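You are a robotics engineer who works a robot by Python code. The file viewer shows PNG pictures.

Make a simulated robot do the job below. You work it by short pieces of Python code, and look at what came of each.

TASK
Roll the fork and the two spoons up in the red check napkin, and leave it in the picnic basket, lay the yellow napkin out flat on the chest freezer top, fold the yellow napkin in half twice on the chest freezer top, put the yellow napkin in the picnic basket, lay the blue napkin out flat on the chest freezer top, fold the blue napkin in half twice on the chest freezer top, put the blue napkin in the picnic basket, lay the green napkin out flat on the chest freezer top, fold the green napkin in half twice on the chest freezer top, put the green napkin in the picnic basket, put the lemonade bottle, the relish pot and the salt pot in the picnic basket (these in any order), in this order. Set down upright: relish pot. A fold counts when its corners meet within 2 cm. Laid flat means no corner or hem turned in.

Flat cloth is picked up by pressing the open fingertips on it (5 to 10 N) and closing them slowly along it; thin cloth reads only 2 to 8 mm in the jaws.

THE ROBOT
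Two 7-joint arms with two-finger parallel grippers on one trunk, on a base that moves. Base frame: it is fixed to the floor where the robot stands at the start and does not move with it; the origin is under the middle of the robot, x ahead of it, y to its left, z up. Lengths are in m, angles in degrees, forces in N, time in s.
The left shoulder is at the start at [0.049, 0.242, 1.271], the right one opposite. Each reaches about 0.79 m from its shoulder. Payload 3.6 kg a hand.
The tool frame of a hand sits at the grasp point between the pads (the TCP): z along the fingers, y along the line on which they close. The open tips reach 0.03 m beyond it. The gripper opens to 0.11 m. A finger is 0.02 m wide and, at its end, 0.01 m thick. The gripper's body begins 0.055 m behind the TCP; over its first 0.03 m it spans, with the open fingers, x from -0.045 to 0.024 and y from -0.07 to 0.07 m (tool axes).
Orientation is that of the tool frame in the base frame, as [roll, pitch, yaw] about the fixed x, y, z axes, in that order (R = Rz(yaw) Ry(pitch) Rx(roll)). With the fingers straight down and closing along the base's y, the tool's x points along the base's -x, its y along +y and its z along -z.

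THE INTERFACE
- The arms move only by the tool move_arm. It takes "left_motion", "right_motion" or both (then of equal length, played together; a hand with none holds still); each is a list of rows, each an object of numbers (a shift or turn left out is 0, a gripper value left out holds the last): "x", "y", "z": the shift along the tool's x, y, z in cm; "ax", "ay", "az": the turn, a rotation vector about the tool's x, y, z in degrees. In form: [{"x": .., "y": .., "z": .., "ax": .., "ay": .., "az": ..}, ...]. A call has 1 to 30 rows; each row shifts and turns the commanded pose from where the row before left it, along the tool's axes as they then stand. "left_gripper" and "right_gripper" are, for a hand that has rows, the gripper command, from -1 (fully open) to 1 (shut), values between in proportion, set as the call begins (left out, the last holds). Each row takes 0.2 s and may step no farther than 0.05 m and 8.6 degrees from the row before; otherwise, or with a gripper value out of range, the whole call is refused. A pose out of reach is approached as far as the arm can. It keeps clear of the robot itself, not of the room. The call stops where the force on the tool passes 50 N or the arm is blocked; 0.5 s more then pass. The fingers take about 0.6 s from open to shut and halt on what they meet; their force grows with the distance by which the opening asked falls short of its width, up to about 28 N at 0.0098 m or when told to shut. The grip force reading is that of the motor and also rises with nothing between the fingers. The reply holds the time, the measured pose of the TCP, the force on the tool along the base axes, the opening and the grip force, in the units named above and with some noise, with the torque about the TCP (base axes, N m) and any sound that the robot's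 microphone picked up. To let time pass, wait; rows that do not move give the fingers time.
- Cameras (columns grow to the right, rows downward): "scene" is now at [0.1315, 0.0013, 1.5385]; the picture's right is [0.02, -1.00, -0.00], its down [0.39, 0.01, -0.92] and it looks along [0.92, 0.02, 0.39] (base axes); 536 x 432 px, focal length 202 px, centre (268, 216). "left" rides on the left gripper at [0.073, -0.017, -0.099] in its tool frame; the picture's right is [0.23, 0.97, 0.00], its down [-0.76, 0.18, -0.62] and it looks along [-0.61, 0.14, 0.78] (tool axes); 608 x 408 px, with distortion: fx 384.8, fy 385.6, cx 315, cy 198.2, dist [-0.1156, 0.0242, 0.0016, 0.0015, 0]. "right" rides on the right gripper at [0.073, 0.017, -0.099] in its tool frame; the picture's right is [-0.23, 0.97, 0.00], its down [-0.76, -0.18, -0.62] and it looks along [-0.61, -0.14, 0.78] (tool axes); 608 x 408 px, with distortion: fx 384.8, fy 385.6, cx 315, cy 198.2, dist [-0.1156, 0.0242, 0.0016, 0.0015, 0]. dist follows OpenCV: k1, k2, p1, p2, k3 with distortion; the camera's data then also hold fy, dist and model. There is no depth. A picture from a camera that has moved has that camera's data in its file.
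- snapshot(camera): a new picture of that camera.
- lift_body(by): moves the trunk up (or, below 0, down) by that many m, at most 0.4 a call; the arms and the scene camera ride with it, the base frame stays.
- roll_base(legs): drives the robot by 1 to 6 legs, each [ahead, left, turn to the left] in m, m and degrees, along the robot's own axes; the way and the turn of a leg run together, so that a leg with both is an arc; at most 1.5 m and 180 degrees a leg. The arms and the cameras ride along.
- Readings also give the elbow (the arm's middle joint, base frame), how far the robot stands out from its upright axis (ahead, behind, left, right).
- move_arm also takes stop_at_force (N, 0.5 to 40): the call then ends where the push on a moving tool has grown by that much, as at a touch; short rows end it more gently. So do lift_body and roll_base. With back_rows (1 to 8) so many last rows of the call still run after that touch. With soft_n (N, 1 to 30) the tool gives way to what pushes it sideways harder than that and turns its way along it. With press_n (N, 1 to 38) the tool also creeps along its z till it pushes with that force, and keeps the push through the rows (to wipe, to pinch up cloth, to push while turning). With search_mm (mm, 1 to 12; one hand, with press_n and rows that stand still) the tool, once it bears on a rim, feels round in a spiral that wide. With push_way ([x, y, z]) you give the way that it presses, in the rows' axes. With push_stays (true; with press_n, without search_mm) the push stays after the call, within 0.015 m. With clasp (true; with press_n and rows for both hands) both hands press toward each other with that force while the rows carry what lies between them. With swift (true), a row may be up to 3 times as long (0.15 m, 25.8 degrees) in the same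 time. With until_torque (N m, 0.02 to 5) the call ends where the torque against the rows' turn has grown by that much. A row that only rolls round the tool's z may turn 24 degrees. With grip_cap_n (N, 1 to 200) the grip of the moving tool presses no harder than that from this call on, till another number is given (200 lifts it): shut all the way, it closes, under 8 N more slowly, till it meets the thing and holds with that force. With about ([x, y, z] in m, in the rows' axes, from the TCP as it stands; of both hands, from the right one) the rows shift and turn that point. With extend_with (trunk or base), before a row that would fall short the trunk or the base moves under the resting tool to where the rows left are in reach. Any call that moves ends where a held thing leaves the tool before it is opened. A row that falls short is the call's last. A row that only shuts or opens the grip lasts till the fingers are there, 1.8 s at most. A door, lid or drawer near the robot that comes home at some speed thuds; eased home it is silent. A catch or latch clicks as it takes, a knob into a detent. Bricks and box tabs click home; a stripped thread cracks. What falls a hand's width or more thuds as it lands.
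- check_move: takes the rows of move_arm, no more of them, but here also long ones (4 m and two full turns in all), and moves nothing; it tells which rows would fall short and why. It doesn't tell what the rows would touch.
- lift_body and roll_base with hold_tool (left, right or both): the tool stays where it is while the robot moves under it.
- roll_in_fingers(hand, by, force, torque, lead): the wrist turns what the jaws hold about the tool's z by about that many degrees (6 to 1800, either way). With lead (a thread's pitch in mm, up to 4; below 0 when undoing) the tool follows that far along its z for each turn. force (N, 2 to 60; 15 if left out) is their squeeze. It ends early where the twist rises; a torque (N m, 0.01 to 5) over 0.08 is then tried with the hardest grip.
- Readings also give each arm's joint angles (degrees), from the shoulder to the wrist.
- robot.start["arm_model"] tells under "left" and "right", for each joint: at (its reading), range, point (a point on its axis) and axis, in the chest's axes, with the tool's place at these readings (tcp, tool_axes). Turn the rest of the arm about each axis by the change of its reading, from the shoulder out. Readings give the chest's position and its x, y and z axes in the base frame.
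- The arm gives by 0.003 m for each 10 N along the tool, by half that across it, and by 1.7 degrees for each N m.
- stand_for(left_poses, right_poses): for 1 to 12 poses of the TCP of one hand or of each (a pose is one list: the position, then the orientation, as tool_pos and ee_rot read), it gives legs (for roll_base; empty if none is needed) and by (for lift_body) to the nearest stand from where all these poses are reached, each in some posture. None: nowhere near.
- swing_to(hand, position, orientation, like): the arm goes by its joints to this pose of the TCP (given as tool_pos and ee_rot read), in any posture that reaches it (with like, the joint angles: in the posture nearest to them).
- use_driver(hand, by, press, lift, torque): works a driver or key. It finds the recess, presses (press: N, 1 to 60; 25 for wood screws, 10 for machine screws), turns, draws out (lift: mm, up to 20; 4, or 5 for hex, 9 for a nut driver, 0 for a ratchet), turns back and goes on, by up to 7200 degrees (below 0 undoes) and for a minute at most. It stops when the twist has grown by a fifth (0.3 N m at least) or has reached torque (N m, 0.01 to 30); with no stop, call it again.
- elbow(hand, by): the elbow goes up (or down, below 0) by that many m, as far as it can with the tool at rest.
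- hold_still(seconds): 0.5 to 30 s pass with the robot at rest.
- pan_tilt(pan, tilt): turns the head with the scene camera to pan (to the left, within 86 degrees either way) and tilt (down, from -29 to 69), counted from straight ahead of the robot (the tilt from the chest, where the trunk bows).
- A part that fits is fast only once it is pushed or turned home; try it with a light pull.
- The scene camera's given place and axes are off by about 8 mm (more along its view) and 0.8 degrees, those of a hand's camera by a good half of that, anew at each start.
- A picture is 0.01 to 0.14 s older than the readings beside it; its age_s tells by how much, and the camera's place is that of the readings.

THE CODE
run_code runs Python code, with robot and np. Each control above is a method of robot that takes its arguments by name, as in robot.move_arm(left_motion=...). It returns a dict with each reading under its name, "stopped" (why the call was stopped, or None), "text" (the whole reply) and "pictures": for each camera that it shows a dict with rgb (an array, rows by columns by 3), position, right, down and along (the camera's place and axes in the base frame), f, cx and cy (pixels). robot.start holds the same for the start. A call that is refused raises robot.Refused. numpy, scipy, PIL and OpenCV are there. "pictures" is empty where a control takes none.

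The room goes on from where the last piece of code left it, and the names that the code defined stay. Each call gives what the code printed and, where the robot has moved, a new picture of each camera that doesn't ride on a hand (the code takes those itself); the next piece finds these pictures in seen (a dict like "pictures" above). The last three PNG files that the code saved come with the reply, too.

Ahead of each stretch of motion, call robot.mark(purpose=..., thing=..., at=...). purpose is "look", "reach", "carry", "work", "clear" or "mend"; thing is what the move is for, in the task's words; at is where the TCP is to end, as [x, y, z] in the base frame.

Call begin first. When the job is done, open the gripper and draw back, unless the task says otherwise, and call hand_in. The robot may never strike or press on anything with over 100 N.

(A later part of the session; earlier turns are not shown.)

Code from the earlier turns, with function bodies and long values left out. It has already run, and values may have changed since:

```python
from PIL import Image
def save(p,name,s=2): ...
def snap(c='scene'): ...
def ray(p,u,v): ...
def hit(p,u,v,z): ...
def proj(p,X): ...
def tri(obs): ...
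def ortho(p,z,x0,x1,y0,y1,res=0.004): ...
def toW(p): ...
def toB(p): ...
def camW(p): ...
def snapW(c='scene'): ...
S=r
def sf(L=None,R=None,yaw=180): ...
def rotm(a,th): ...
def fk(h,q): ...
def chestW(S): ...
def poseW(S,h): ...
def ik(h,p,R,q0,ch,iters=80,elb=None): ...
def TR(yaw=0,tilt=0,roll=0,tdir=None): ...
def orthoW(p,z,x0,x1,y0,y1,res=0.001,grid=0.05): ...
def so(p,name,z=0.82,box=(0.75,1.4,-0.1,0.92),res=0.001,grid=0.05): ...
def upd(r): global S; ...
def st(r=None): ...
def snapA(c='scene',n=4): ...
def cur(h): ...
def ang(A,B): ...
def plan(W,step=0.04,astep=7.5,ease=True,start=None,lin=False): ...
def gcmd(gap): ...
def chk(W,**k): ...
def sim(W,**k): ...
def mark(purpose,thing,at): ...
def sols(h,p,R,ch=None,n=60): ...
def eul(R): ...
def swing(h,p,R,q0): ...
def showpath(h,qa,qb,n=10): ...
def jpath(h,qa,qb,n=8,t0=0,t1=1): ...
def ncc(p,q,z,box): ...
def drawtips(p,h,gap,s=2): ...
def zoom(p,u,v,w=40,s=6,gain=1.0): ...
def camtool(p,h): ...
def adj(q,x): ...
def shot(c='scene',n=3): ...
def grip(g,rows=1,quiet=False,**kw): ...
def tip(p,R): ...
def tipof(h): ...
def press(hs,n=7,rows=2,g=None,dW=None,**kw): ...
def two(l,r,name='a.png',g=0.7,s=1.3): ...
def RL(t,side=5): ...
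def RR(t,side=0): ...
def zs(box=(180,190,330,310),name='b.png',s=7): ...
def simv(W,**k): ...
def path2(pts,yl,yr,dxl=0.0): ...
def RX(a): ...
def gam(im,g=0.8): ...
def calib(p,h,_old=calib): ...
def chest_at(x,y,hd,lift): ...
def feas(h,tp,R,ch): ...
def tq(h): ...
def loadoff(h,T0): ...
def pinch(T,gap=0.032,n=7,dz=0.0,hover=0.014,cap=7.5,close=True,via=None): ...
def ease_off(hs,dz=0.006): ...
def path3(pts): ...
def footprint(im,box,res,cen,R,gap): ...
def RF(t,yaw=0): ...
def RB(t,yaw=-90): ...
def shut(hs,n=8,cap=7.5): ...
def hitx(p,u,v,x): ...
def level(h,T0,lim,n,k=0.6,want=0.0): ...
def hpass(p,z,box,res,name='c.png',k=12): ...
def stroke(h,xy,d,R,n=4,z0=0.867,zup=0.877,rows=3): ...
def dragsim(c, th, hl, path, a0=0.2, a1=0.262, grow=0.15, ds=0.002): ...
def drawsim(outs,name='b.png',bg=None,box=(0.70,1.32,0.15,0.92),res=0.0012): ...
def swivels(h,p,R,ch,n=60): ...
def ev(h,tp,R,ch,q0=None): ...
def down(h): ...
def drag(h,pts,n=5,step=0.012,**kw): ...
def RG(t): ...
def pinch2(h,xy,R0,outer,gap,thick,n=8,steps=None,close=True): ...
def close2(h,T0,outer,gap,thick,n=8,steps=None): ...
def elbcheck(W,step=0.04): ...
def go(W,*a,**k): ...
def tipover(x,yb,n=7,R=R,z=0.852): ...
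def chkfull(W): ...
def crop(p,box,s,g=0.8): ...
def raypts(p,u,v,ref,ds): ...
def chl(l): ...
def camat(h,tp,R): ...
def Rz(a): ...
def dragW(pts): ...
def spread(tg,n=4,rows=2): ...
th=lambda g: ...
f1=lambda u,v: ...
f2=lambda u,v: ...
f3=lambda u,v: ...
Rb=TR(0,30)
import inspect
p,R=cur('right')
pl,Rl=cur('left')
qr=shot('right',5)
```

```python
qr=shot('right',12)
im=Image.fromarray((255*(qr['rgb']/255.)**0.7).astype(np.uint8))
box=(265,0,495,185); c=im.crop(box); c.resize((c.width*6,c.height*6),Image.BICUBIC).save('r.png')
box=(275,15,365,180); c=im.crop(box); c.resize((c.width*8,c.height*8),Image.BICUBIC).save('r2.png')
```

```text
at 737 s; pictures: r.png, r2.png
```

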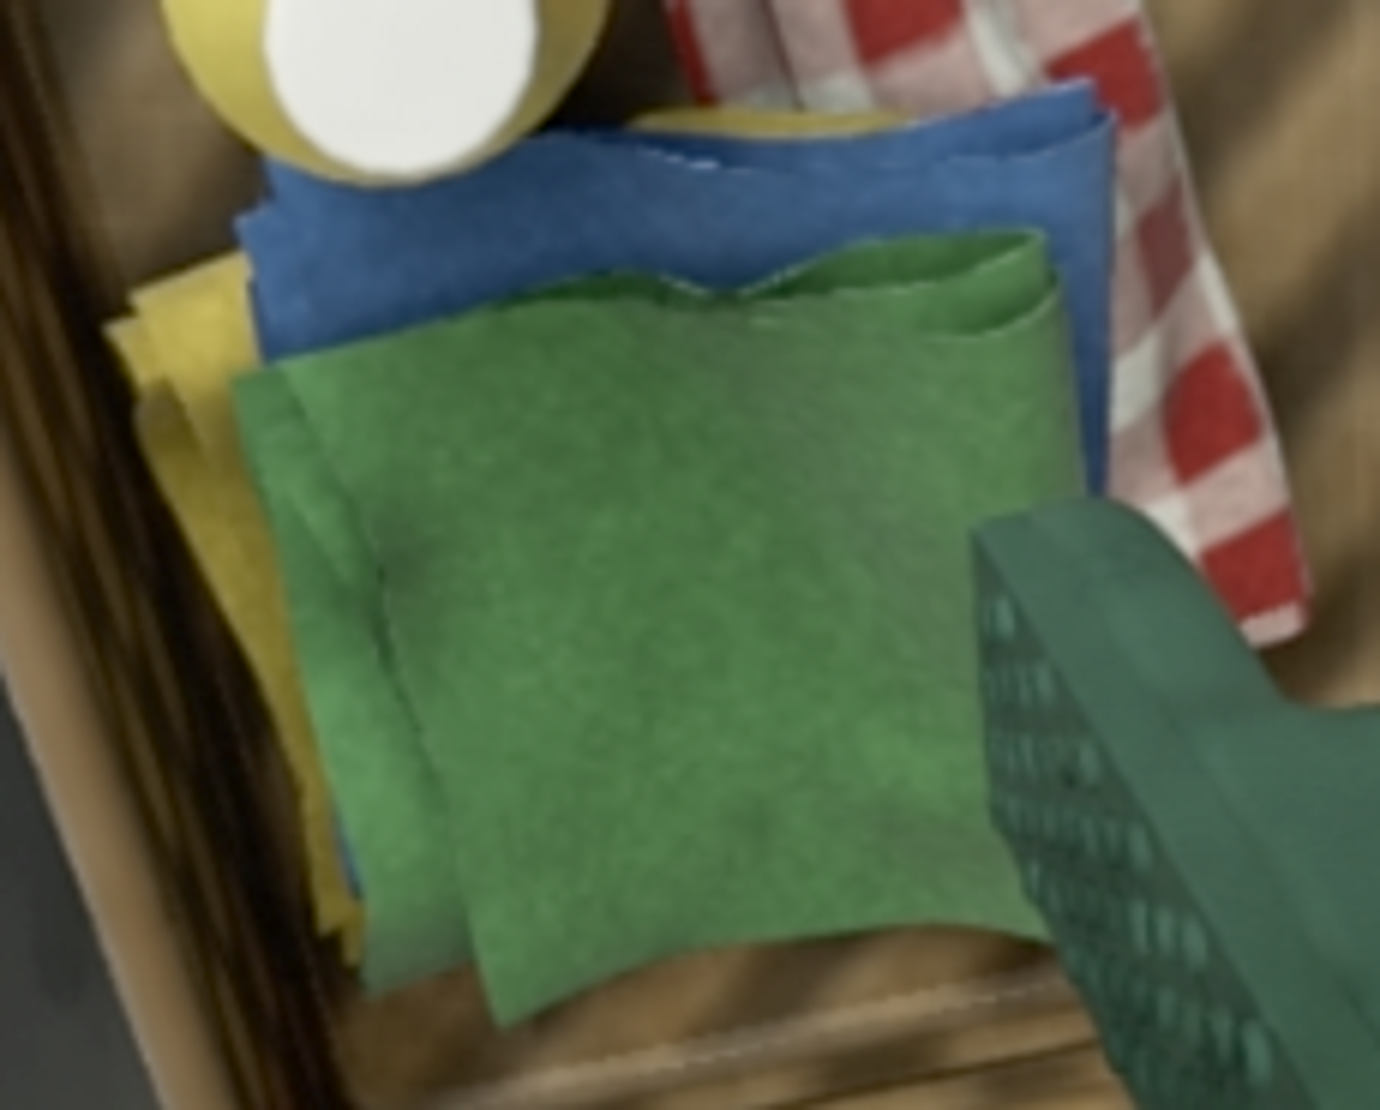

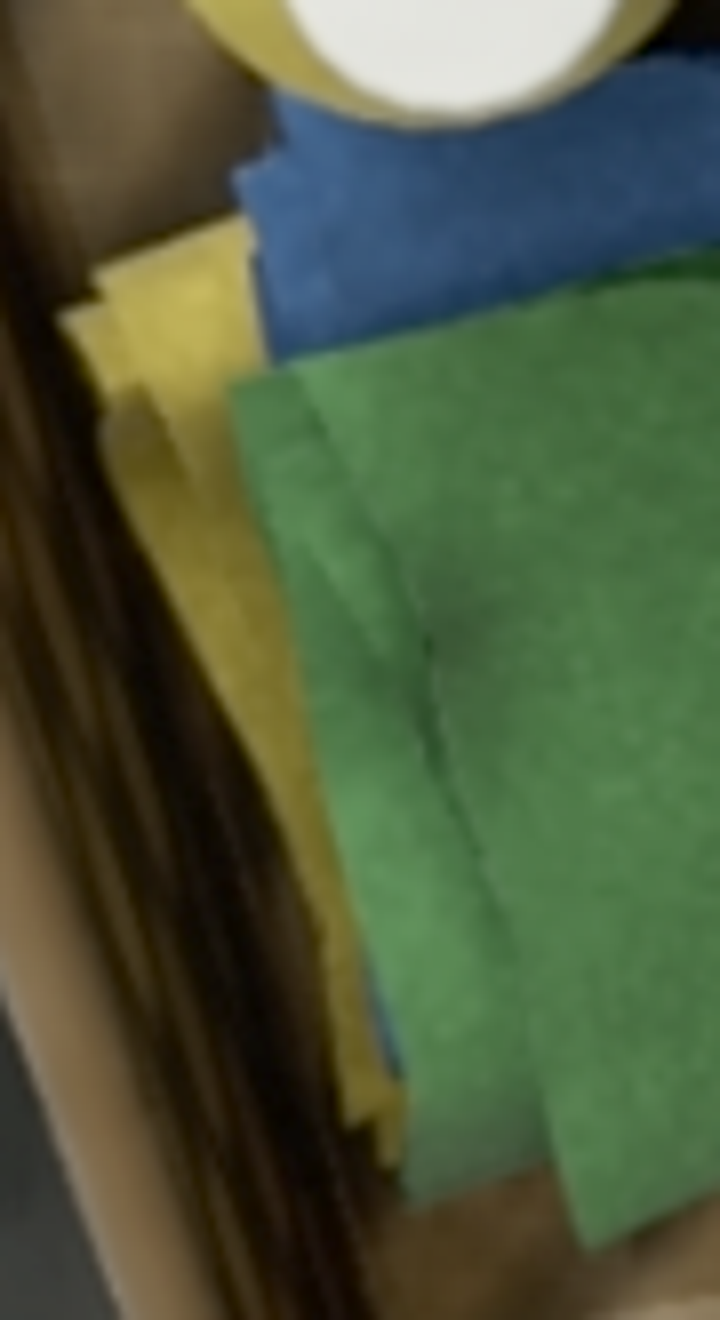

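```python
qs=shot('scene',20)
im=Image.fromarray((255*(qs['rgb']/255.)**0.7).astype(np.uint8)); box=(350,200,415,262); c=im.crop(box); c.resize((c.width*16,c.height*16),Image.BICUBIC).save('b.png')
def px6(u,v): return (265+u/6-0.5, v/6-0.5)
for n,(u,v),z in [('g near bottom',(232,380),0.882),('g near top',(280,365),0.885),('g far bottom',(365,995),0.875),('g far top',(503,1028),0.88),
                ('b a',(265,160),0.878),('b b',(238,218),0.876),('y a',(130,295),0.868),('y b',(105,328),0.866),('y c',(138,410),0.866),('y d',(165,375),0.868),('y far a',(322,935),0.866),('y far b',(355,965),0.866)]:
    print(n,hit(qr,*px6(u,v),z).round(4))
```

```text
g near bottom [ 1.0029 -0.0227  0.882 ]
g near top [ 1.0013 -0.0146  0.885 ]
g far bottom [ 1.1246 -0.0277  0.875 ]
g far top [ 1.1345 -0.0034  0.88  ]
b a [ 0.9725 -0.0101  0.878 ]
b b [ 0.9805 -0.0163  0.876 ]
y a [ 0.9903 -0.0365  0.868 ]
y b [ 0.9951 -0.0421  0.866 ]
y c [ 1.0094 -0.0406  0.866 ]
y d [ 1.0042 -0.0345  0.868 ]
y far a [ 1.1154 -0.0338  0.866 ]
y far b [ 1.1234 -0.0291  0.866 ]
at 737 s; pictures: b.png
```

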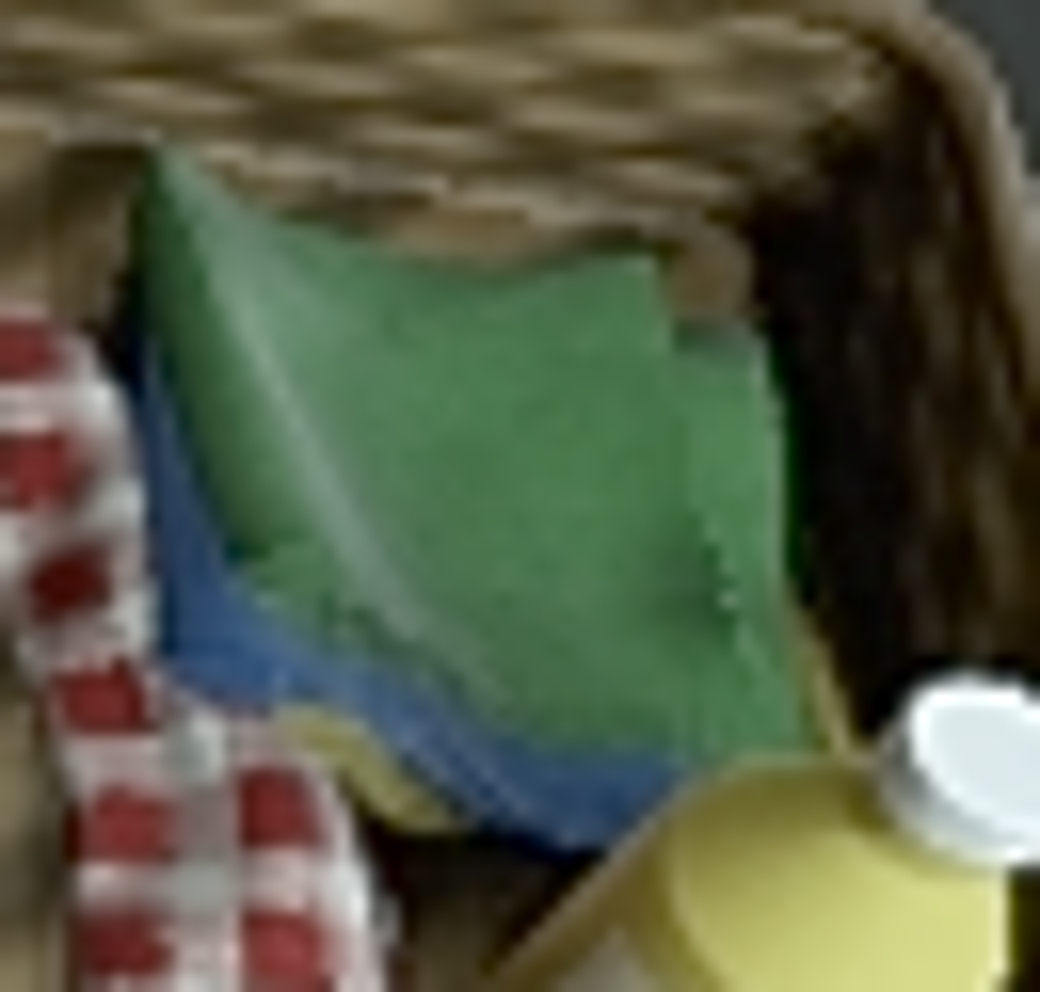

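```python
def ps(u,v): return (350+u/16-0.5,200+v/16-0.5)
A,ea=tri([(qr,*px6(503,1028)),(qs,*ps(655,255))])
B,eb=tri([(qr,*px6(365,995)),(qs,*ps(757,322))])
print(A.round(4),ea,B.round(4),eb,np.linalg.norm(A-B))
for z in (0.87,0.88,0.89,0.90):
    print(z,hit(qs,*ps(655,255),z).round(4),hit(qr,*px6(503,1028),z).round(4),'|',hit(qs,*ps(757,322),z).round(4),hit(qr,*px6(365,995),z).round(4))
print('far left tip',[hit(qs,*ps(160,140),z).round(3) for z in (0.88,0.90,0.92)])
import linecache
ks=[k for k in linecache.cache if k.startswith('code')]
print(len(ks),ks[-40:])
```

```text
[ 1.1389 -0.0047  0.8699] [0.0023, 0.0023] [ 1.1326 -0.0301  0.8601] [0.0018, 0.0018] 0.02792911820502796
0.87 [ 1.136  -0.0049  0.87  ] [ 1.1414 -0.004   0.87  ] | [ 1.1213 -0.0243  0.87  ] [ 1.1279 -0.0283  0.87  ]
0.88 [1.1266 0.0008 0.88  ] [ 1.1345 -0.0034  0.88  ] | [ 1.1122 -0.0183  0.88  ] [ 1.1213 -0.0271  0.88  ]
0.89 [1.1172 0.0065 0.89  ] [ 1.1275 -0.0029  0.89  ] | [ 1.103  -0.0123  0.89  ] [ 1.1147 -0.0259  0.89  ]
0.9 [1.1078 0.0121 0.9   ] [ 1.1205 -0.0024  0.9   ] | [ 1.0939 -0.0063  0.9   ] [ 1.1081 -0.0247  0.9   ]
far left tip [array([1.136, 0.106, 0.88 ]), array([1.116, 0.113, 0.9  ]), array([1.097, 0.121, 0.92 ])]
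278 ['code238', 'code239', 'code240', 'code241', 'code242', 'code243', 'code244', 'code245', 'code246', 'code247', 'code248', 'code249', 'code250', 'code251', 'code252', 'code253', 'code254', 'code255', 'code256', 'code257', 'code258', 'code259', 'code260', 'code261', 'code262', 'code263', 'code264', 'code265', 'code266', 'code267', 'code268', 'code269', 'code270', 'code271', 'code272', 'code273', 'code274', 'code275', 'code276', 'code277']
at 737 s; pictures: none, as the robot has not moved
```

```python
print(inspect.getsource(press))
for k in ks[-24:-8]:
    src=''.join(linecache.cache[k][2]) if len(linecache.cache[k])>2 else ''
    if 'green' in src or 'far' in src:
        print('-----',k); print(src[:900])
bx=(0.93,1.19,-0.09,0.17); a=orthoW(qr,0.872,*bx,0.0003,0.02); Image.fromarray((255*(a/255.)**0.6).astype(np.uint8)).save('a.png')
a=orthoW(qs,0.872,*bx,0.0003,0.02); Image.fromarray((255*(a/255.)**0.6).astype(np.uint8)).save('c.png')
```

```text
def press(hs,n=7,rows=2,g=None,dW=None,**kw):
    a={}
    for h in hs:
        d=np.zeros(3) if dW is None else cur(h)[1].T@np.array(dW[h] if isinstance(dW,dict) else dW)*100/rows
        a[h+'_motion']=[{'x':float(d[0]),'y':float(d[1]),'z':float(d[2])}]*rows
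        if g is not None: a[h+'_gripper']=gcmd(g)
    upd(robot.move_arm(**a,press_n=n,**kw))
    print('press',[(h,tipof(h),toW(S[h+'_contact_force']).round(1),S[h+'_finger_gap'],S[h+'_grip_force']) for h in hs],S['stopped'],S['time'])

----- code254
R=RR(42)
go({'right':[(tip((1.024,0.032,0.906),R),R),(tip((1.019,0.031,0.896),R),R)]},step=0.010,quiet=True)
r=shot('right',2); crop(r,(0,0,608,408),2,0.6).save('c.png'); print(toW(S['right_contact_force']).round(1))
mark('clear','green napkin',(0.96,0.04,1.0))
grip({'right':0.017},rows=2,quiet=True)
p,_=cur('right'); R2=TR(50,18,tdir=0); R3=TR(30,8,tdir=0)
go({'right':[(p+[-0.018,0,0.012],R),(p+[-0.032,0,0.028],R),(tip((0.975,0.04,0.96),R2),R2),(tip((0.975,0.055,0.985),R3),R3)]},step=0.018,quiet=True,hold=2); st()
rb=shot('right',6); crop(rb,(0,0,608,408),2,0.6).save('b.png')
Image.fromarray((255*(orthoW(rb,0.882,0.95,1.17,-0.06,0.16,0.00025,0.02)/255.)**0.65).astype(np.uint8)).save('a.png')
at 737 s; pictures: a.png, c.png
```

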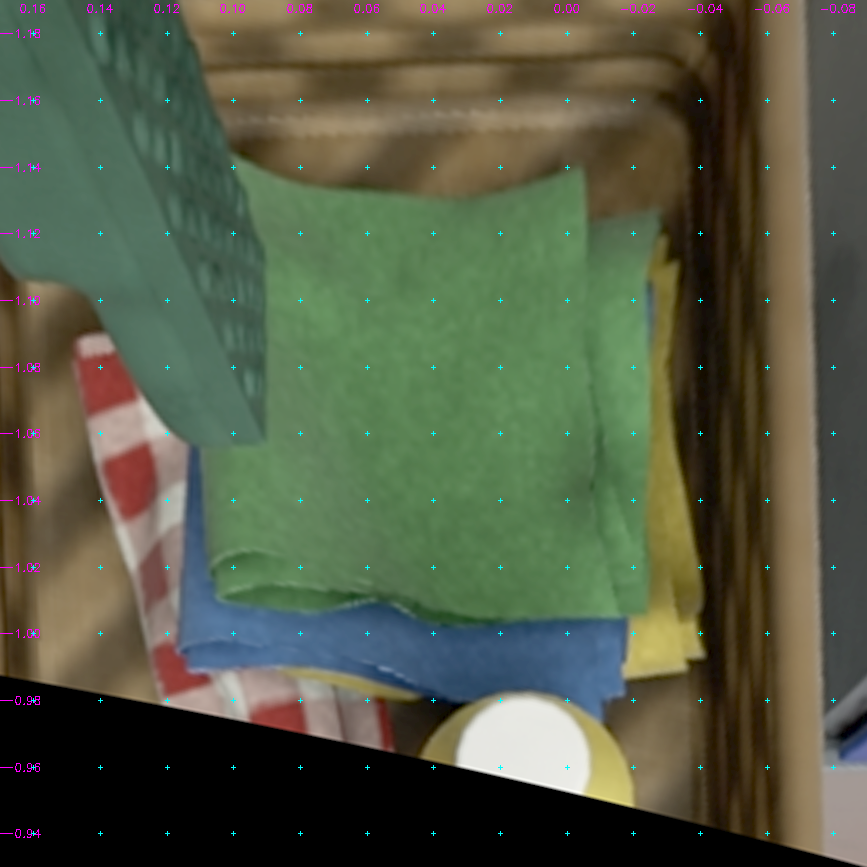

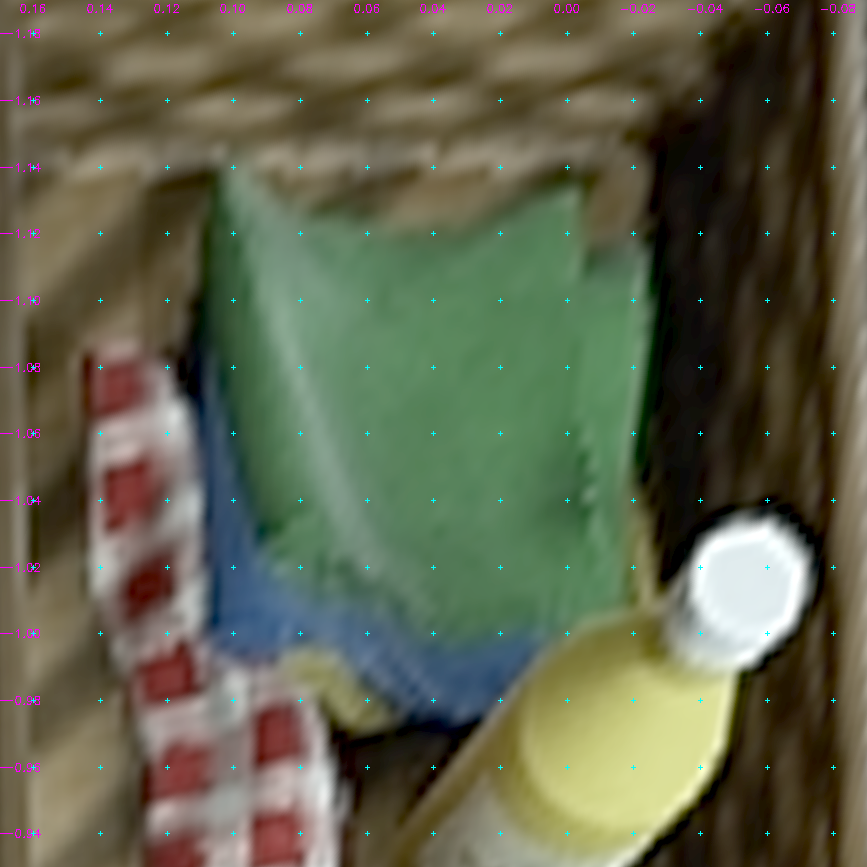

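```python
pics={k:v for k,v in globals().items() if isinstance(v,dict) and 'rgb' in v and 'position' in v}
names=[]
for k,v in pics.items():
    uv=proj(v,[1.06,0.04,0.87])[0]; h,w=v['rgb'].shape[:2]
    if w==608 and 0<uv[0]<w and 0<uv[1]<300:
        names.append(k); print(k,np.round(v['position'],3),uv.round())
tiles=[]
from PIL import ImageDraw
for k in names:
    im=Image.fromarray((255*(pics[k]['rgb']/255.)**0.65).astype(np.uint8)).resize((304,204)); ImageDraw.Draw(im).text((3,3),k,fill=(255,0,255)); tiles.append(im)
n=len(tiles); cols=4; sheet=Image.new('RGB',(304*cols,204*((n+cols-1)//cols)))
for i,t in enumerate(tiles): sheet.paste(t,(304*(i%cols),204*(i//cols)))
sheet.save('a.png')
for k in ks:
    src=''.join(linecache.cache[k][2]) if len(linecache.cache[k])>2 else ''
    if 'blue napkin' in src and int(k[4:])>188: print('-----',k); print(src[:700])
```

```text
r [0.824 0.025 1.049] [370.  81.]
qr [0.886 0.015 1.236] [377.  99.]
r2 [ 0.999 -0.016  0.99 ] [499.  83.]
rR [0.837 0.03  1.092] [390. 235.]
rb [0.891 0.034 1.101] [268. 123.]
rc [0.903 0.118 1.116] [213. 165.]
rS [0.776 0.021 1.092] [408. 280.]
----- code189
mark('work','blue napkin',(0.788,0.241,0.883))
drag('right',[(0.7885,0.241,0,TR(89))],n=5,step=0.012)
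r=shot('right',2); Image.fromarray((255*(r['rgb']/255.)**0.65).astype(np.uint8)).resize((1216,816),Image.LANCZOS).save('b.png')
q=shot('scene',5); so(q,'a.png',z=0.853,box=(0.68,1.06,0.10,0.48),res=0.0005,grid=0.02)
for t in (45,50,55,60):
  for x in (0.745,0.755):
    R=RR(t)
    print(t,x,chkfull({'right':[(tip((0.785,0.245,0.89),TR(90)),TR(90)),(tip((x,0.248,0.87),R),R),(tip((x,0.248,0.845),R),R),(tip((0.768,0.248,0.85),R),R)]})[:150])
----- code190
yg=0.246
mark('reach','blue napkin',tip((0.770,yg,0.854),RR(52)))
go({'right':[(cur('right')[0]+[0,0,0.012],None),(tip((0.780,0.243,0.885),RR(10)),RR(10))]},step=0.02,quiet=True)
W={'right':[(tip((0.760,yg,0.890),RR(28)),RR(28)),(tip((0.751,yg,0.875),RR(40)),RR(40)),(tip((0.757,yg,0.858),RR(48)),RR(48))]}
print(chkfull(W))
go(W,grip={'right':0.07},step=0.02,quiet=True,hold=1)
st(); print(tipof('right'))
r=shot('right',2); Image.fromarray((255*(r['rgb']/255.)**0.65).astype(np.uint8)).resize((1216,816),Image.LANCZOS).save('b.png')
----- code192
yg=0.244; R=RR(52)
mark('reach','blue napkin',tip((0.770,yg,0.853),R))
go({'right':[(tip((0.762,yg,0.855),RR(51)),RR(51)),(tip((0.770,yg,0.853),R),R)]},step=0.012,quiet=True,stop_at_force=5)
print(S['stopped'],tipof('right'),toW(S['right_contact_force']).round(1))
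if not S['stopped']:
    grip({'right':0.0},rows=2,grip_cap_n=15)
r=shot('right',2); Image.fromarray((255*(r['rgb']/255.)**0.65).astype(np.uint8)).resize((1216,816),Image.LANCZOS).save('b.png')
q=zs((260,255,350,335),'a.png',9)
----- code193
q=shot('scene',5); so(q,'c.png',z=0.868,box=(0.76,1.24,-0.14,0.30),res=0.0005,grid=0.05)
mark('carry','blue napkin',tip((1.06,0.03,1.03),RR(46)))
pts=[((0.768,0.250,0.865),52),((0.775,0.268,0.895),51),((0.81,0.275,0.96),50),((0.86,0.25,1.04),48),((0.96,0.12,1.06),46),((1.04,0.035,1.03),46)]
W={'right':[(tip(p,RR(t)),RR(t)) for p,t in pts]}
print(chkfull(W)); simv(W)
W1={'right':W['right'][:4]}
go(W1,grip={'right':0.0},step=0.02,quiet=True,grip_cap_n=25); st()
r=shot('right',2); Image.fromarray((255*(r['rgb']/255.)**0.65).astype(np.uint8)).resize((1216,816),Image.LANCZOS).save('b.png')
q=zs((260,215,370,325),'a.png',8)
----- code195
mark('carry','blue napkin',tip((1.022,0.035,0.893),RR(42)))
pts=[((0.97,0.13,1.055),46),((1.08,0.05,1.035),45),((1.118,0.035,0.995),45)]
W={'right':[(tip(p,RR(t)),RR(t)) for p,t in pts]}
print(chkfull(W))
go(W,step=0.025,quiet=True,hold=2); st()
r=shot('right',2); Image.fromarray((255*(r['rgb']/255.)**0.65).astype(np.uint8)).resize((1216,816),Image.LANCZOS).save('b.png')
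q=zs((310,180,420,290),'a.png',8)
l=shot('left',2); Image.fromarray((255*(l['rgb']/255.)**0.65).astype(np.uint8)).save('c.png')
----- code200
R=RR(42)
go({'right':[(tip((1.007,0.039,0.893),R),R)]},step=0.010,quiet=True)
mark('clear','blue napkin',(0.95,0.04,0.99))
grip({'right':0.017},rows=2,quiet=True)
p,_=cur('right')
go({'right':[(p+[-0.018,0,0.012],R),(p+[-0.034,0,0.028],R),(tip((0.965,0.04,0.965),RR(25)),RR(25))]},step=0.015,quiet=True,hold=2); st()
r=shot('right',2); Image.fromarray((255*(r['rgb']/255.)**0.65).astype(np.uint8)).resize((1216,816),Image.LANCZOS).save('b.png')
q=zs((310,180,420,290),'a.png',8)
at 737 s; pictures: a.png
```

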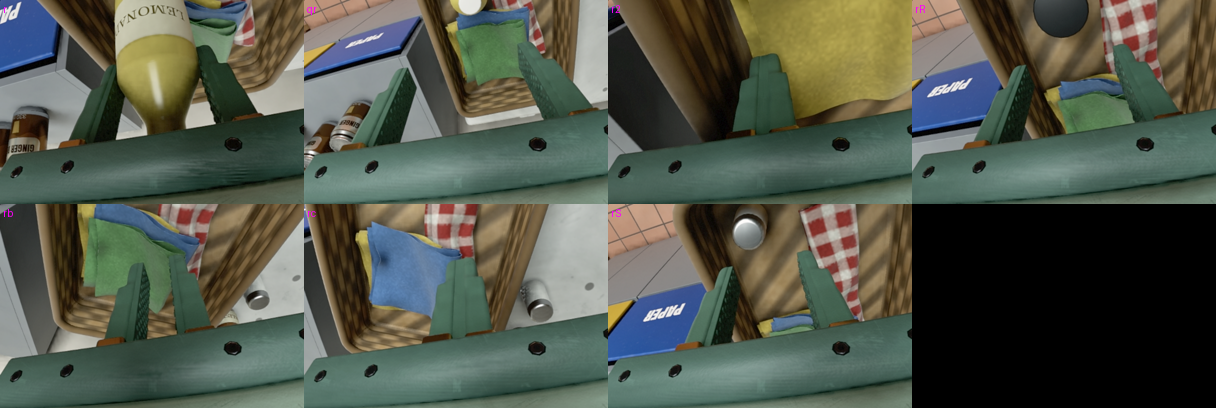

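```python
bx=(0.93,1.19,-0.09,0.17)
a=orthoW(pics['rc'],0.868,*bx,0.0003,0.02); Image.fromarray((255*(a/255.)**0.6).astype(np.uint8)).save('a.png')
crop(pics['rb'],(140,0,420,240),5,0.6).save('b.png')
A2,e=tri([(qr,*px6(503,1028)),(qs,*ps(655,255))])
for n,P_ in (('top',A),('bot',B)): print(n,(proj(pics['rb'],P_)[0]-[140,0])*5)
```

```text
top [292.8023 914.6853]
bot [164.0837 815.6342]
at 737 s; pictures: a.png, b.png
```

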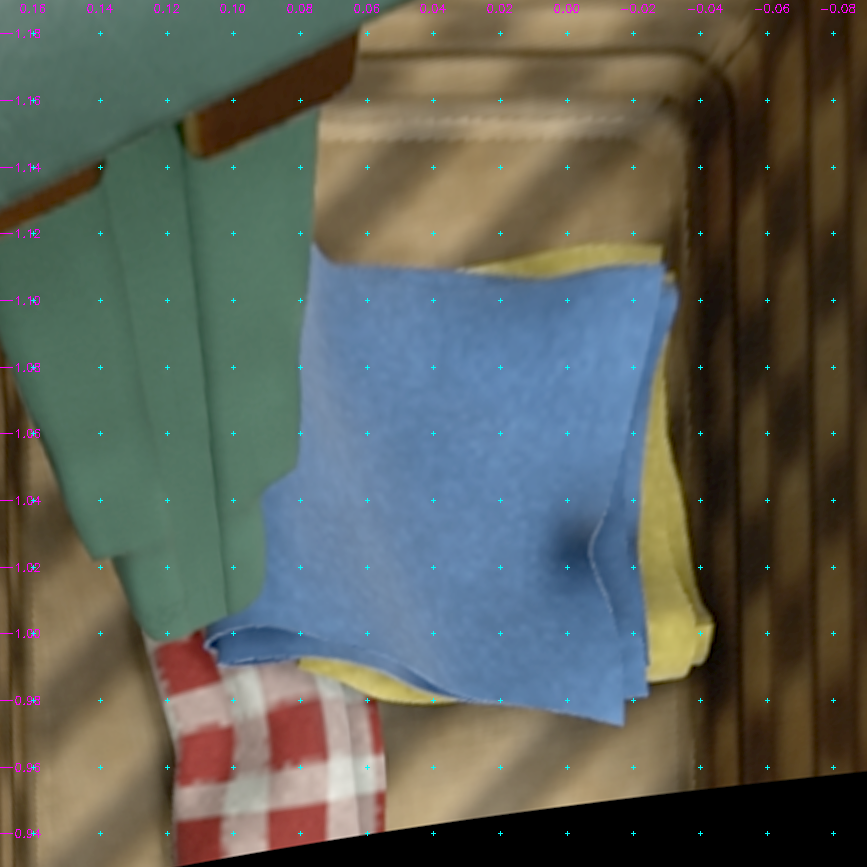

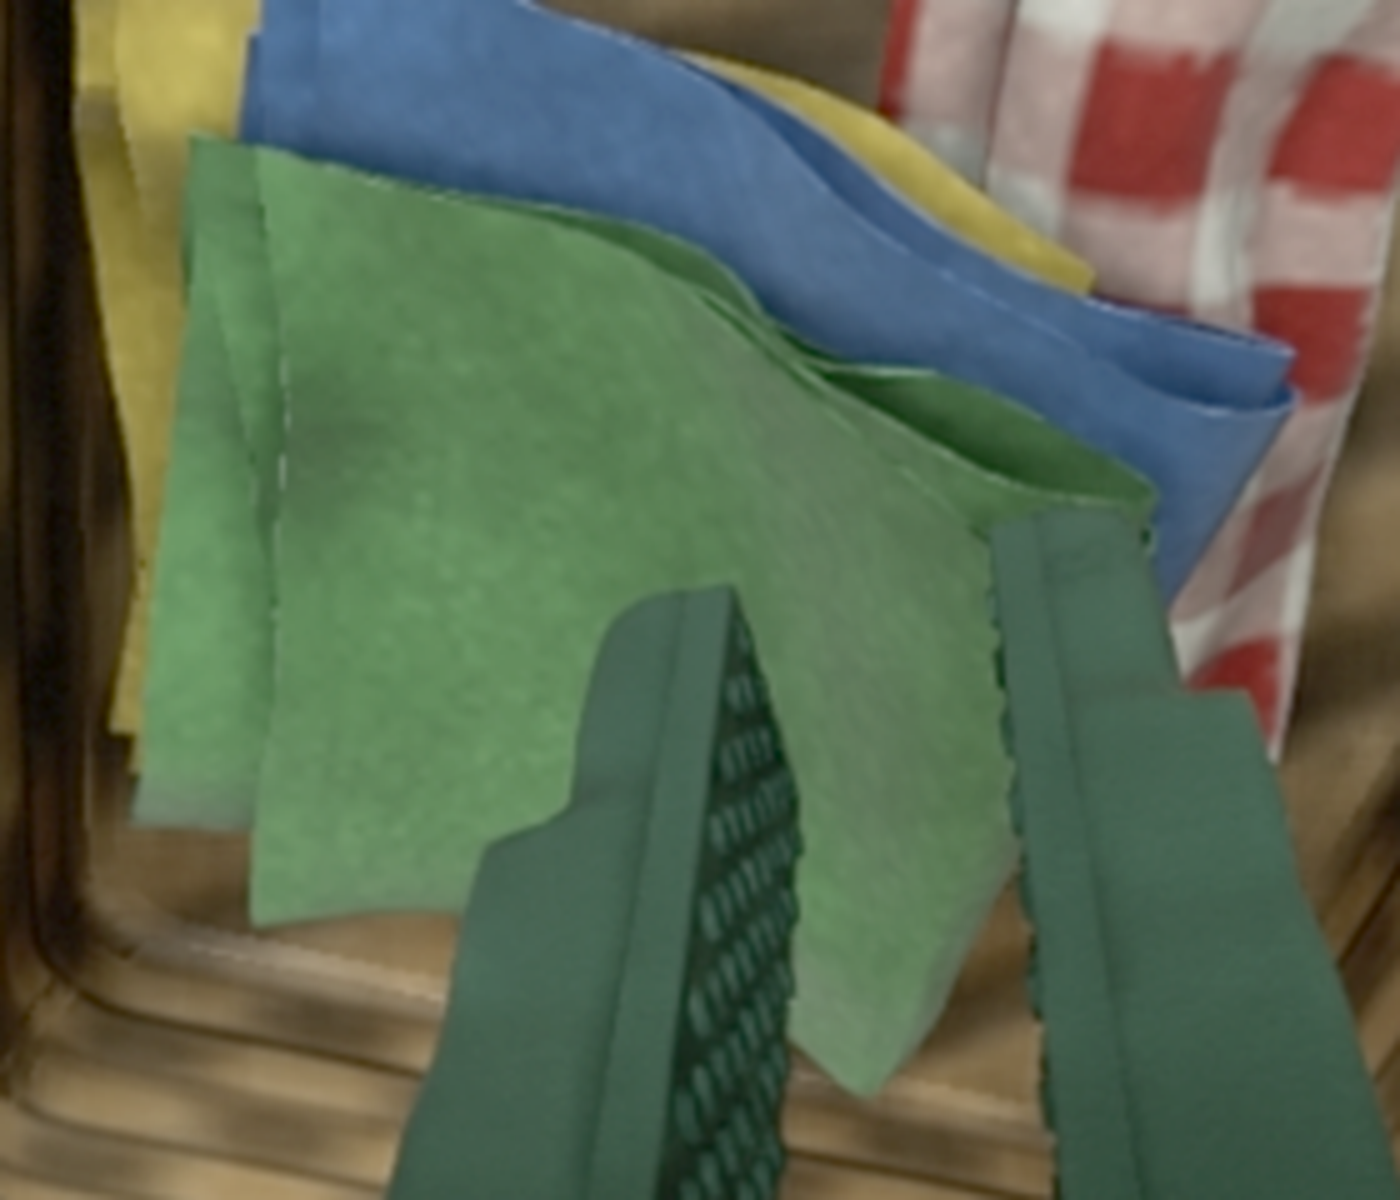

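```python
# rim height: compare ortho maps of both cameras at several heights
tiles=[]
for z in (0.92,0.935,0.95):
    bx=(1.06,1.22,-0.11,0.03)
    tiles.append(np.concatenate([orthoW(q_,z,*bx,0.0004,0.02) for q_ in (qr,qs)],0))
Image.fromarray((255*(np.concatenate(tiles,1)/255.)**0.6).astype(np.uint8)).save('a.png')
R=TR(0)
Wm={'right':[(np.array([1.06,-0.002,1.085]),R),(np.array([1.115,-0.003,0.99]),R),(tip((1.123,-0.003,0.895),R),R),(tip((1.123,-0.003,0.862),R),R)]}
print(chkfull(Wm)); simv(Wm)
```

```text
right hand would fall short: row 3, 4 (row 3: joint 1, 5 at its end (1 is at the shoulder); short by 0.038 m and 0.0 degrees; another posture of the arm reaches the last pose; with extend_with the robot looks for a place from which the rows are in reach)
right err 0.1945 q [-64. 144.  14.  58. 162. -47.  18.] elb [ 0.89 -0.02  1.37] maxY -0.016 minZ 1.366 margin j1 2
at 737 s; pictures: scene, a.png
```

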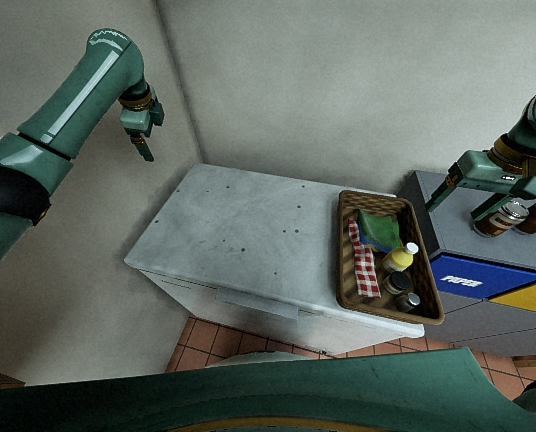

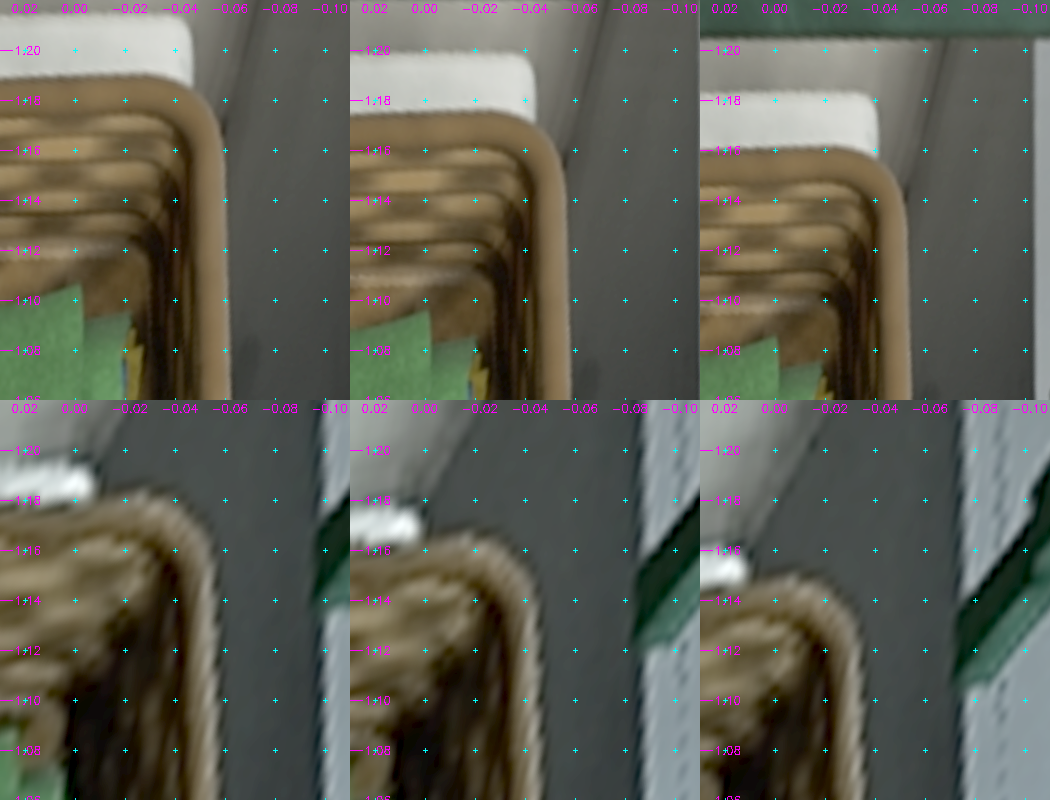

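```python
for tl in (8,12,16,20,25):
    R=TR(0,tl)
    Wm={'right':[(np.array([1.03,-0.002,1.085]),TR(0,tl*0.8)),(np.array([1.095,-0.003,0.99]),R),(tip((1.12,-0.003,0.895),R),R),(tip((1.123,-0.003,0.862),R),R)]}
    print(tl,chkfull(Wm)[:200]); simv(Wm)
am=robot.start['arm_model']['right']; print([j['range'] for j in am['joints']] if 'joints' in am else am)
```

```text
8 right hand would fall short: row 3, 4 (row 3: joint 1, 2, 5 at its end (1 is at the shoulder); short by 0.013 m and 0.0 degrees; another posture of the arm reaches the last pose; with extend_with the 
right err 0.155 q [-64. 145.   8.  66. 162. -30.  13.] elb [ 0.89 -0.01  1.37] maxY -0.014 minZ 1.361 margin j1 2
12 right hand would fall short: row 3, 4 (row 3: joint 1 at its end (1 is at the shoulder); short by 0.007 m and 0.0 degrees; another posture of the arm reaches the last pose; with extend_with the robot 
right err 0.1391 q [-64. 145.   5.  70. 162. -22.  11.] elb [ 0.89 -0.02  1.37] maxY -0.015 minZ 1.365 margin j1 2
16 right hand would fall short: row 4 (row 4: joint 1, 2 at its end (1 is at the shoulder); short by 0.051 m and 0.0 degrees; another posture of the arm reaches the last pose; with extend_with the robot 
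right err 0.1292 q [-64. 145.   5.  74. 153. -14.  16.] elb [ 0.89 -0.02  1.37] maxY -0.015 minZ 1.363 margin j1 2
20 right hand would fall short: row 4 (row 4: joint 1 at its end (1 is at the shoulder); short by 0.047 m and 0.0 degrees; another posture of the arm reaches the last pose; with extend_with the robot loo
right err 0.123 q [-64. 145.   4.  77. 127.  -7.  37.] elb [ 0.89 -0.02  1.37] maxY -0.016 minZ 1.361 margin j1 2
25 right hand would fall short: row 4 (row 4: joint 1 at its end (1 is at the shoulder); short by 0.045 m and 0.0 degrees; another posture of the arm reaches the last pose; with extend_with the robot loo
right err 0.1209 q [-64. 143.   6.  81.  42.  -8. 120.] elb [ 0.88 -0.03  1.37] maxY -0.027 minZ 1.361 margin j1 2
{'at': [62.29, 13.06, 77.76, 89.71, 71.24, 136.98, 33.96], 'range': [[-66.0, 170.0], [-23.0, 147.0], [-147.0, 147.0], [2.0, 144.0], [-164.0, 164.0], [-164.0, 164.0], [-172.0, 172.0]], 'point': [[0.0194, -0.1735, 0.0002], [0.0194, -0.2416, 0.0003], [0.1001, -0.2627, -0.0421], [0.2857, -0.3398, -0.1325], [0.3023, -0.4341, -0.1192], [0.2842, -0.6208, -0.0628], [0.2885, -0.6206, -0.1176]], 'axis': [[0.0, -1.0, 0.0001], [-0.4647, -0.0001, -0.8855], [0.8626, -0.226, -0.4526], [-0.4965, -0.2066, -0.8431], [-0.0926, -0.9531, 0.2881], [0.5231, -0.7156, -0.463], [0.0789, 0.0037, -0.9969]], 'slides': [False, False, False, False, False, False, False], 'tcp': [0.2991, -0.6201, -0.2522], 'tool_axes': [[-0.9969, -0.0016, -0.0789], [-0.0019, 1.0, 0.0035], [0.0789, 0.0037, -0.9969]]}
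at 737 s; pictures: scene
```

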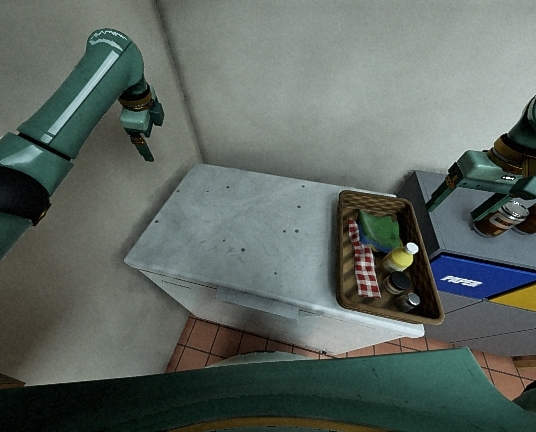

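```python
ch=chestW(S); q0=np.array(S['right_joint angles'])
for tl in (5,12):
  R=TR(0,tl)
  for seed in ([-12,80,-22,128,44,-68,97],[-25,80,-10,90,80,-50,80],[0,60,-30,90,60,-60,80],[-30,95,0,90,110,-50,60]):
    q,e,pts=ik('right',tip((1.12,-0.003,0.90),R),R,seed,ch)
    q2,e2,pts2=ik('right',tip((1.123,-0.011,0.86),R),R,q,ch)
    print(tl,q.round(),round(e,4),pts[3].round(2),'|',q2.round(),round(e2,4),pts2[3].round(2))
```

```text
5 [  45.   46.  -34.   63.   84. -101.   50.] 0.0 [ 0.82 -0.07  1.14] | [ 45.  42. -34.  54.  79. -93.  42.] 0.0001 [ 0.82 -0.06  1.13]
5 [  44.   45.  -31.   63.   83. -103.   50.] 0.0001 [ 0.82 -0.07  1.14] | [ 44.  41. -31.  54.  78. -95.  42.] 0.0001 [ 0.82 -0.05  1.13]
5 [  46.   47.  -36.   63.   85. -100.   50.] 0.0002 [ 0.82 -0.07  1.15] | [ 45.  43. -37.  54.  81. -92.  42.] 0.0001 [ 0.82 -0.06  1.14]
5 [-64. 145.   9.  66. 162. -39.  17.] 0.1037 [ 0.89 -0.01  1.37] | [-64. 144.  10.  63. 162. -37.  14.] 0.1729 [ 0.89 -0.02  1.37]
12 [ 39.  49. -32.  72.  79. -93.  51.] 0.0 [ 0.8  -0.09  1.14] | [ 38.  46. -32.  64.  75. -86.  45.] 0.0001 [ 0.8  -0.08  1.12]
12 [ 37.  48. -29.  72.  78. -95.  51.] 0.0 [ 0.8  -0.09  1.13] | [ 37.  45. -29.  64.  73. -87.  44.] 0.0001 [ 0.8  -0.08  1.12]
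12 [ 40.  50. -35.  72.  80. -92.  52.] 0.0 [ 0.8  -0.1   1.14] | [ 39.  47. -35.  64.  76. -85.  45.] 0.0001 [ 0.8  -0.08  1.13]
12 [-64. 143.   7.  73. 150. -26.  21.] 0.0724 [ 0.88 -0.02  1.37] | [-64. 145.   5.  69. 162. -22.  10.] 0.1442 [ 0.89 -0.01  1.37]
at 737 s; pictures: none, as the robot has not moved
```

```python
R=TR(0,8); hov=tip((1.115,-0.003,0.925),R)
def clear_bottle(pts):
    a,b=pts[3],pts[5]; top=np.array([0.937,0.011,0.986]); t=np.clip((top-a)@(b-a)/((b-a)@(b-a)),0,1); return np.linalg.norm(a+t*(b-a)-top)
cands=[]
for j3 in (-30,-45,-60,-75,-90,-105):
    q=np.array([45,50,j3,65,90,-95,50.])
    for it in range(6):
        q[2]=j3; q,e,pts=ik('right',hov,R,q,ch)
    q2,e2,pts2=ik('right',tip((1.123,-0.011,0.86),R),R,q,ch)
    print(j3,q.round(),round(e,4),pts[3].round(2),'|',q2.round(),round(e2,4),pts2[3].round(2),'wrist',pts2[5].round(2),'clear',clear_bottle(pts2).round(3)); cands.append(q)
showpath('right',q0,cands[2])
```

```text
-30 [  41.   49.  -30.   72.   85. -104.   55.] 0.0 [ 0.81 -0.09  1.14] | [ 41.  43. -30.  59.  76. -92.  43.] 0.0 [ 0.81 -0.06  1.12] wrist [ 1.09 -0.01  1.08] clear 0.125
-45 [ 48.  54. -45.  72.  90. -96.  55.] 0.0 [ 0.81 -0.1   1.17] | [ 46.  48. -45.  59.  83. -85.  44.] 0.0 [ 0.82 -0.08  1.15] wrist [ 1.09 -0.01  1.08] clear 0.136
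-60 [ 56.  58. -60.  72.  94. -88.  55.] 0.0 [ 0.82 -0.11  1.2 ] | [ 52.  51. -60.  59.  89. -79.  45.] 0.0 [ 0.83 -0.09  1.17] wrist [ 1.09 -0.01  1.08] clear 0.146
-75 [ 65.  59. -75.  72.  99. -82.  54.] 0.0 [ 0.83 -0.11  1.22] | [ 59.  53. -75.  59.  95. -72.  44.] 0.0 [ 0.84 -0.09  1.19] wrist [ 1.09 -0.01  1.08] clear 0.154
-90 [ 74.  60. -90.  72. 102. -76.  53.] 0.0 [ 0.83 -0.11  1.24] | [ 67.  53. -90.  59. 101. -66.  43.] 0.0 [ 0.84 -0.09  1.21] wrist [ 1.09 -0.01  1.08] clear 0.16
-105 [  83.   59. -105.   72.  107.  -69.   51.] 0.0 [ 0.84 -0.11  1.26] | [  75.   53. -104.   59.  108.  -60.   42.] 0.0 [ 0.85 -0.08  1.22] wrist [ 1.09 -0.01  1.08] clear 0.165
0.0 tcp [0.95 0.   1.14] z [ 0. -0. -1.] wrist [0.95 0.   1.33] elb [ 0.74 -0.13  1.48]
0.1 tcp [ 0.97 -0.04  1.14] z [ 0.1  0.  -1. ] wrist [ 0.96 -0.05  1.33] elb [ 0.73 -0.16  1.45]
0.2 tcp [ 0.99 -0.08  1.13] z [ 0.1  0.  -1. ] wrist [ 0.96 -0.09  1.32] elb [ 0.71 -0.18  1.42]
0.3 tcp [ 1.   -0.11  1.11] z [ 0.2  0.1 -1. ] wrist [ 0.97 -0.12  1.3 ] elb [ 0.7  -0.2   1.39]
0.4 tcp [ 1.   -0.12  1.08] z [ 0.2  0.1 -1. ] wrist [ 0.97 -0.14  1.27] elb [ 0.7  -0.21  1.35]
0.5 tcp [ 1.01 -0.13  1.05] z [ 0.2  0.1 -1. ] wrist [ 0.98 -0.15  1.24] elb [ 0.71 -0.21  1.31]
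0.6 tcp [ 1.03 -0.12  1.02] z [ 0.2  0.1 -1. ] wrist [ 1.   -0.14  1.21] elb [ 0.72 -0.21  1.27]
0.7 tcp [ 1.04 -0.1   0.99] z [ 0.1  0.1 -1. ] wrist [ 1.02 -0.12  1.18] elb [ 0.74 -0.19  1.24]
0.8 tcp [ 1.06 -0.08  0.97] z [ 0.1  0.1 -1. ] wrist [ 1.04 -0.09  1.16] elb [ 0.77 -0.17  1.22]
0.9 tcp [ 1.09 -0.04  0.96] z [ 0.1  0.  -1. ] wrist [ 1.06 -0.05  1.15] elb [ 0.79 -0.14  1.2 ]
1.0 tcp [ 1.11 -0.    0.95] z [ 0.1  0.  -1. ] wrist [ 1.08 -0.    1.14] elb [ 0.82 -0.11  1.2 ]
at 737 s; pictures: none, as the robot has not moved
```

```python
R=TR(0,8)
for mid,tl in [((0.975,0.0,1.07),20),((0.98,-0.02,1.06),25),((0.97,-0.01,1.06),30),((0.99,-0.03,1.07),30),((0.96,0.0,1.05),20)]:
    Wm={'right':[(np.array(mid),TR(0,tl)),(np.array([1.04,-0.005,1.01]),TR(0,tl*0.8)),(tip((1.115,-0.003,0.925),R),R),(tip((1.123,-0.003,0.862),R),R)]}
    print(mid,tl,chkfull(Wm)[:160]); simv(Wm)
# self-motion family at the present pose
p,Rc=cur('right'); q=q0.copy()
for j2 in range(125,70,-8):
    for it in range(8):
        q[1]=j2; q,e,pts=ik('right',p,Rc,q,ch)
    qq=q.copy(); worst=0
    for t in np.linspace(0,1,12)[1:]:
        qq,e2,pts2=ik('right',p+(tip((1.12,-0.003,0.90),R)-p)*t,TR(0,8*t),qq,ch); worst=max(worst,e2)
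    print(j2,q.round(),round(e,4),pts[3].round(2),'->',qq.round(),round(worst,4),pts2[3].round(2))
```

```text
(0.975, 0.0, 1.07) 20 right hand would fall short: row 3, 4 (row 3: joint 1 at its end (1 is at the shoulder); short by 0.006 m and 1.0 degrees; another posture of the arm reaches th
right err 0.155 q [-64. 145.   8.  66. 162. -30.  13.] elb [ 0.89 -0.01  1.37] maxY -0.014 minZ 1.362 margin j1 2
(0.98, -0.02, 1.06) 25 every row is in reach
right err 0.155 q [-64. 145.   8.  66. 162. -30.  13.] elb [ 0.89 -0.01  1.37] maxY -0.014 minZ 1.357 margin j1 2
(0.97, -0.01, 1.06) 30 every row is in reach
right err 0.155 q [-64. 145.   8.  66. 162. -30.  13.] elb [ 0.89 -0.01  1.37] maxY -0.014 minZ 1.358 margin j1 2
(0.99, -0.03, 1.07) 30 every row is in reach
right err 0.155 q [-64. 145.   8.  66. 162. -30.  13.] elb [ 0.89 -0.01  1.37] maxY -0.014 minZ 1.361 margin j1 2
(0.96, 0.0, 1.05) 20 right hand would fall short: row 3, 4 (row 3: joint 1 at its end (1 is at the shoulder); short by 0.006 m and 1.0 degrees; another posture of the arm reaches th
right err 0.155 q [-64. 145.   8.  66. 162. -30.  13.] elb [ 0.89 -0.01  1.37] maxY -0.014 minZ 1.364 margin j1 2
125 [-11. 125.  -3. 116. 135. -70.  59.] 0.0 [ 0.74 -0.14  1.47] -> [-64. 145.   6.  69. 162. -33.  15.] 0.0867 [ 0.89 -0.01  1.37]
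117 [-11. 118.   2. 116. 132. -79.  66.] 0.0 [ 0.74 -0.16  1.43] -> [-64. 145.   6.  69. 162. -33.  15.] 0.0867 [ 0.89 -0.01  1.37]
109 [-13. 110.  10. 116. 130. -89.  72.] 0.0001 [ 0.74 -0.18  1.4 ] -> [-64. 145.   6.  69. 162. -33.  15.] 0.0867 [ 0.89 -0.01  1.37]
101 [-18. 104.  19. 116. 130. -97.  77.] 0.0 [ 0.74 -0.19  1.37] -> [-64. 145.   6.  69. 162. -33.  15.] 0.0867 [ 0.89 -0.01  1.37]
93 [-20. 103.  22. 116. 130. -99.  78.] 0.0001 [ 0.74 -0.19  1.36] -> [-64. 145.   6.  69. 162. -33.  15.] 0.0867 [ 0.89 -0.01  1.37]
85 [-16. 106.  15. 116. 130. -95.  76.] 0.0 [ 0.74 -0.19  1.38] -> [-64. 145.   6.  69. 162. -33.  15.] 0.0867 [ 0.89 -0.01  1.37]
77 [-13. 111.   9. 116. 131. -88.  72.] 0.0 [ 0.74 -0.18  1.4 ] -> [-64. 145.   6.  69. 162. -33.  15.] 0.0867 [ 0.89 -0.01  1.37]
at 737 s; pictures: scene
```

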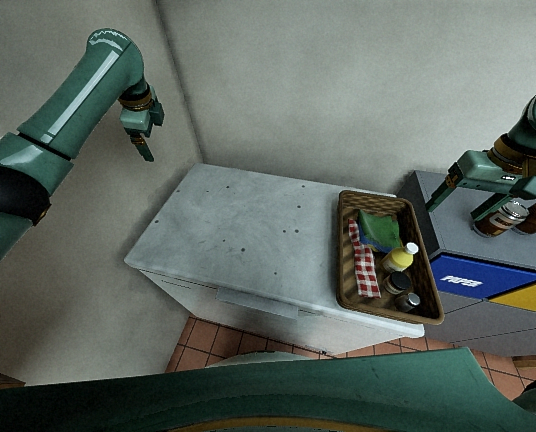

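```python
R=TR(0,8)
for mid,tl in [((0.98,-0.02,1.06),25),((0.975,-0.015,1.06),30),((0.99,-0.03,1.07),30)]:
    Wm={'right':[(np.array(mid),TR(0,tl)),(np.array([1.04,-0.005,1.01]),TR(0,tl*0.8)),(tip((1.115,-0.003,0.925),R),R),(tip((1.123,-0.003,0.862),R),R),(tip((1.135,-0.02,0.845),R),R)]}
    rows,poses=plan(Wm,step=0.025)
    t=robot.check_move(right_motion=rows['right']); print(mid,tl,len(rows['right']),t if not isinstance(t,dict) else {k:(v if k!='pictures' else None) for k,v in t.items()})
```

```text
(0.98, -0.02, 1.06) 25 16 {'stopped': None, 'text': 'every row is in reach', 'every row is in reach': '', 'pictures': None}
(0.975, -0.015, 1.06) 30 16 {'stopped': None, 'text': 'every row is in reach', 'every row is in reach': '', 'pictures': None}
(0.99, -0.03, 1.07) 30 16 {'stopped': None, 'text': 'every row is in reach', 'every row is in reach': '', 'pictures': None}
at 737 s; pictures: scene
```

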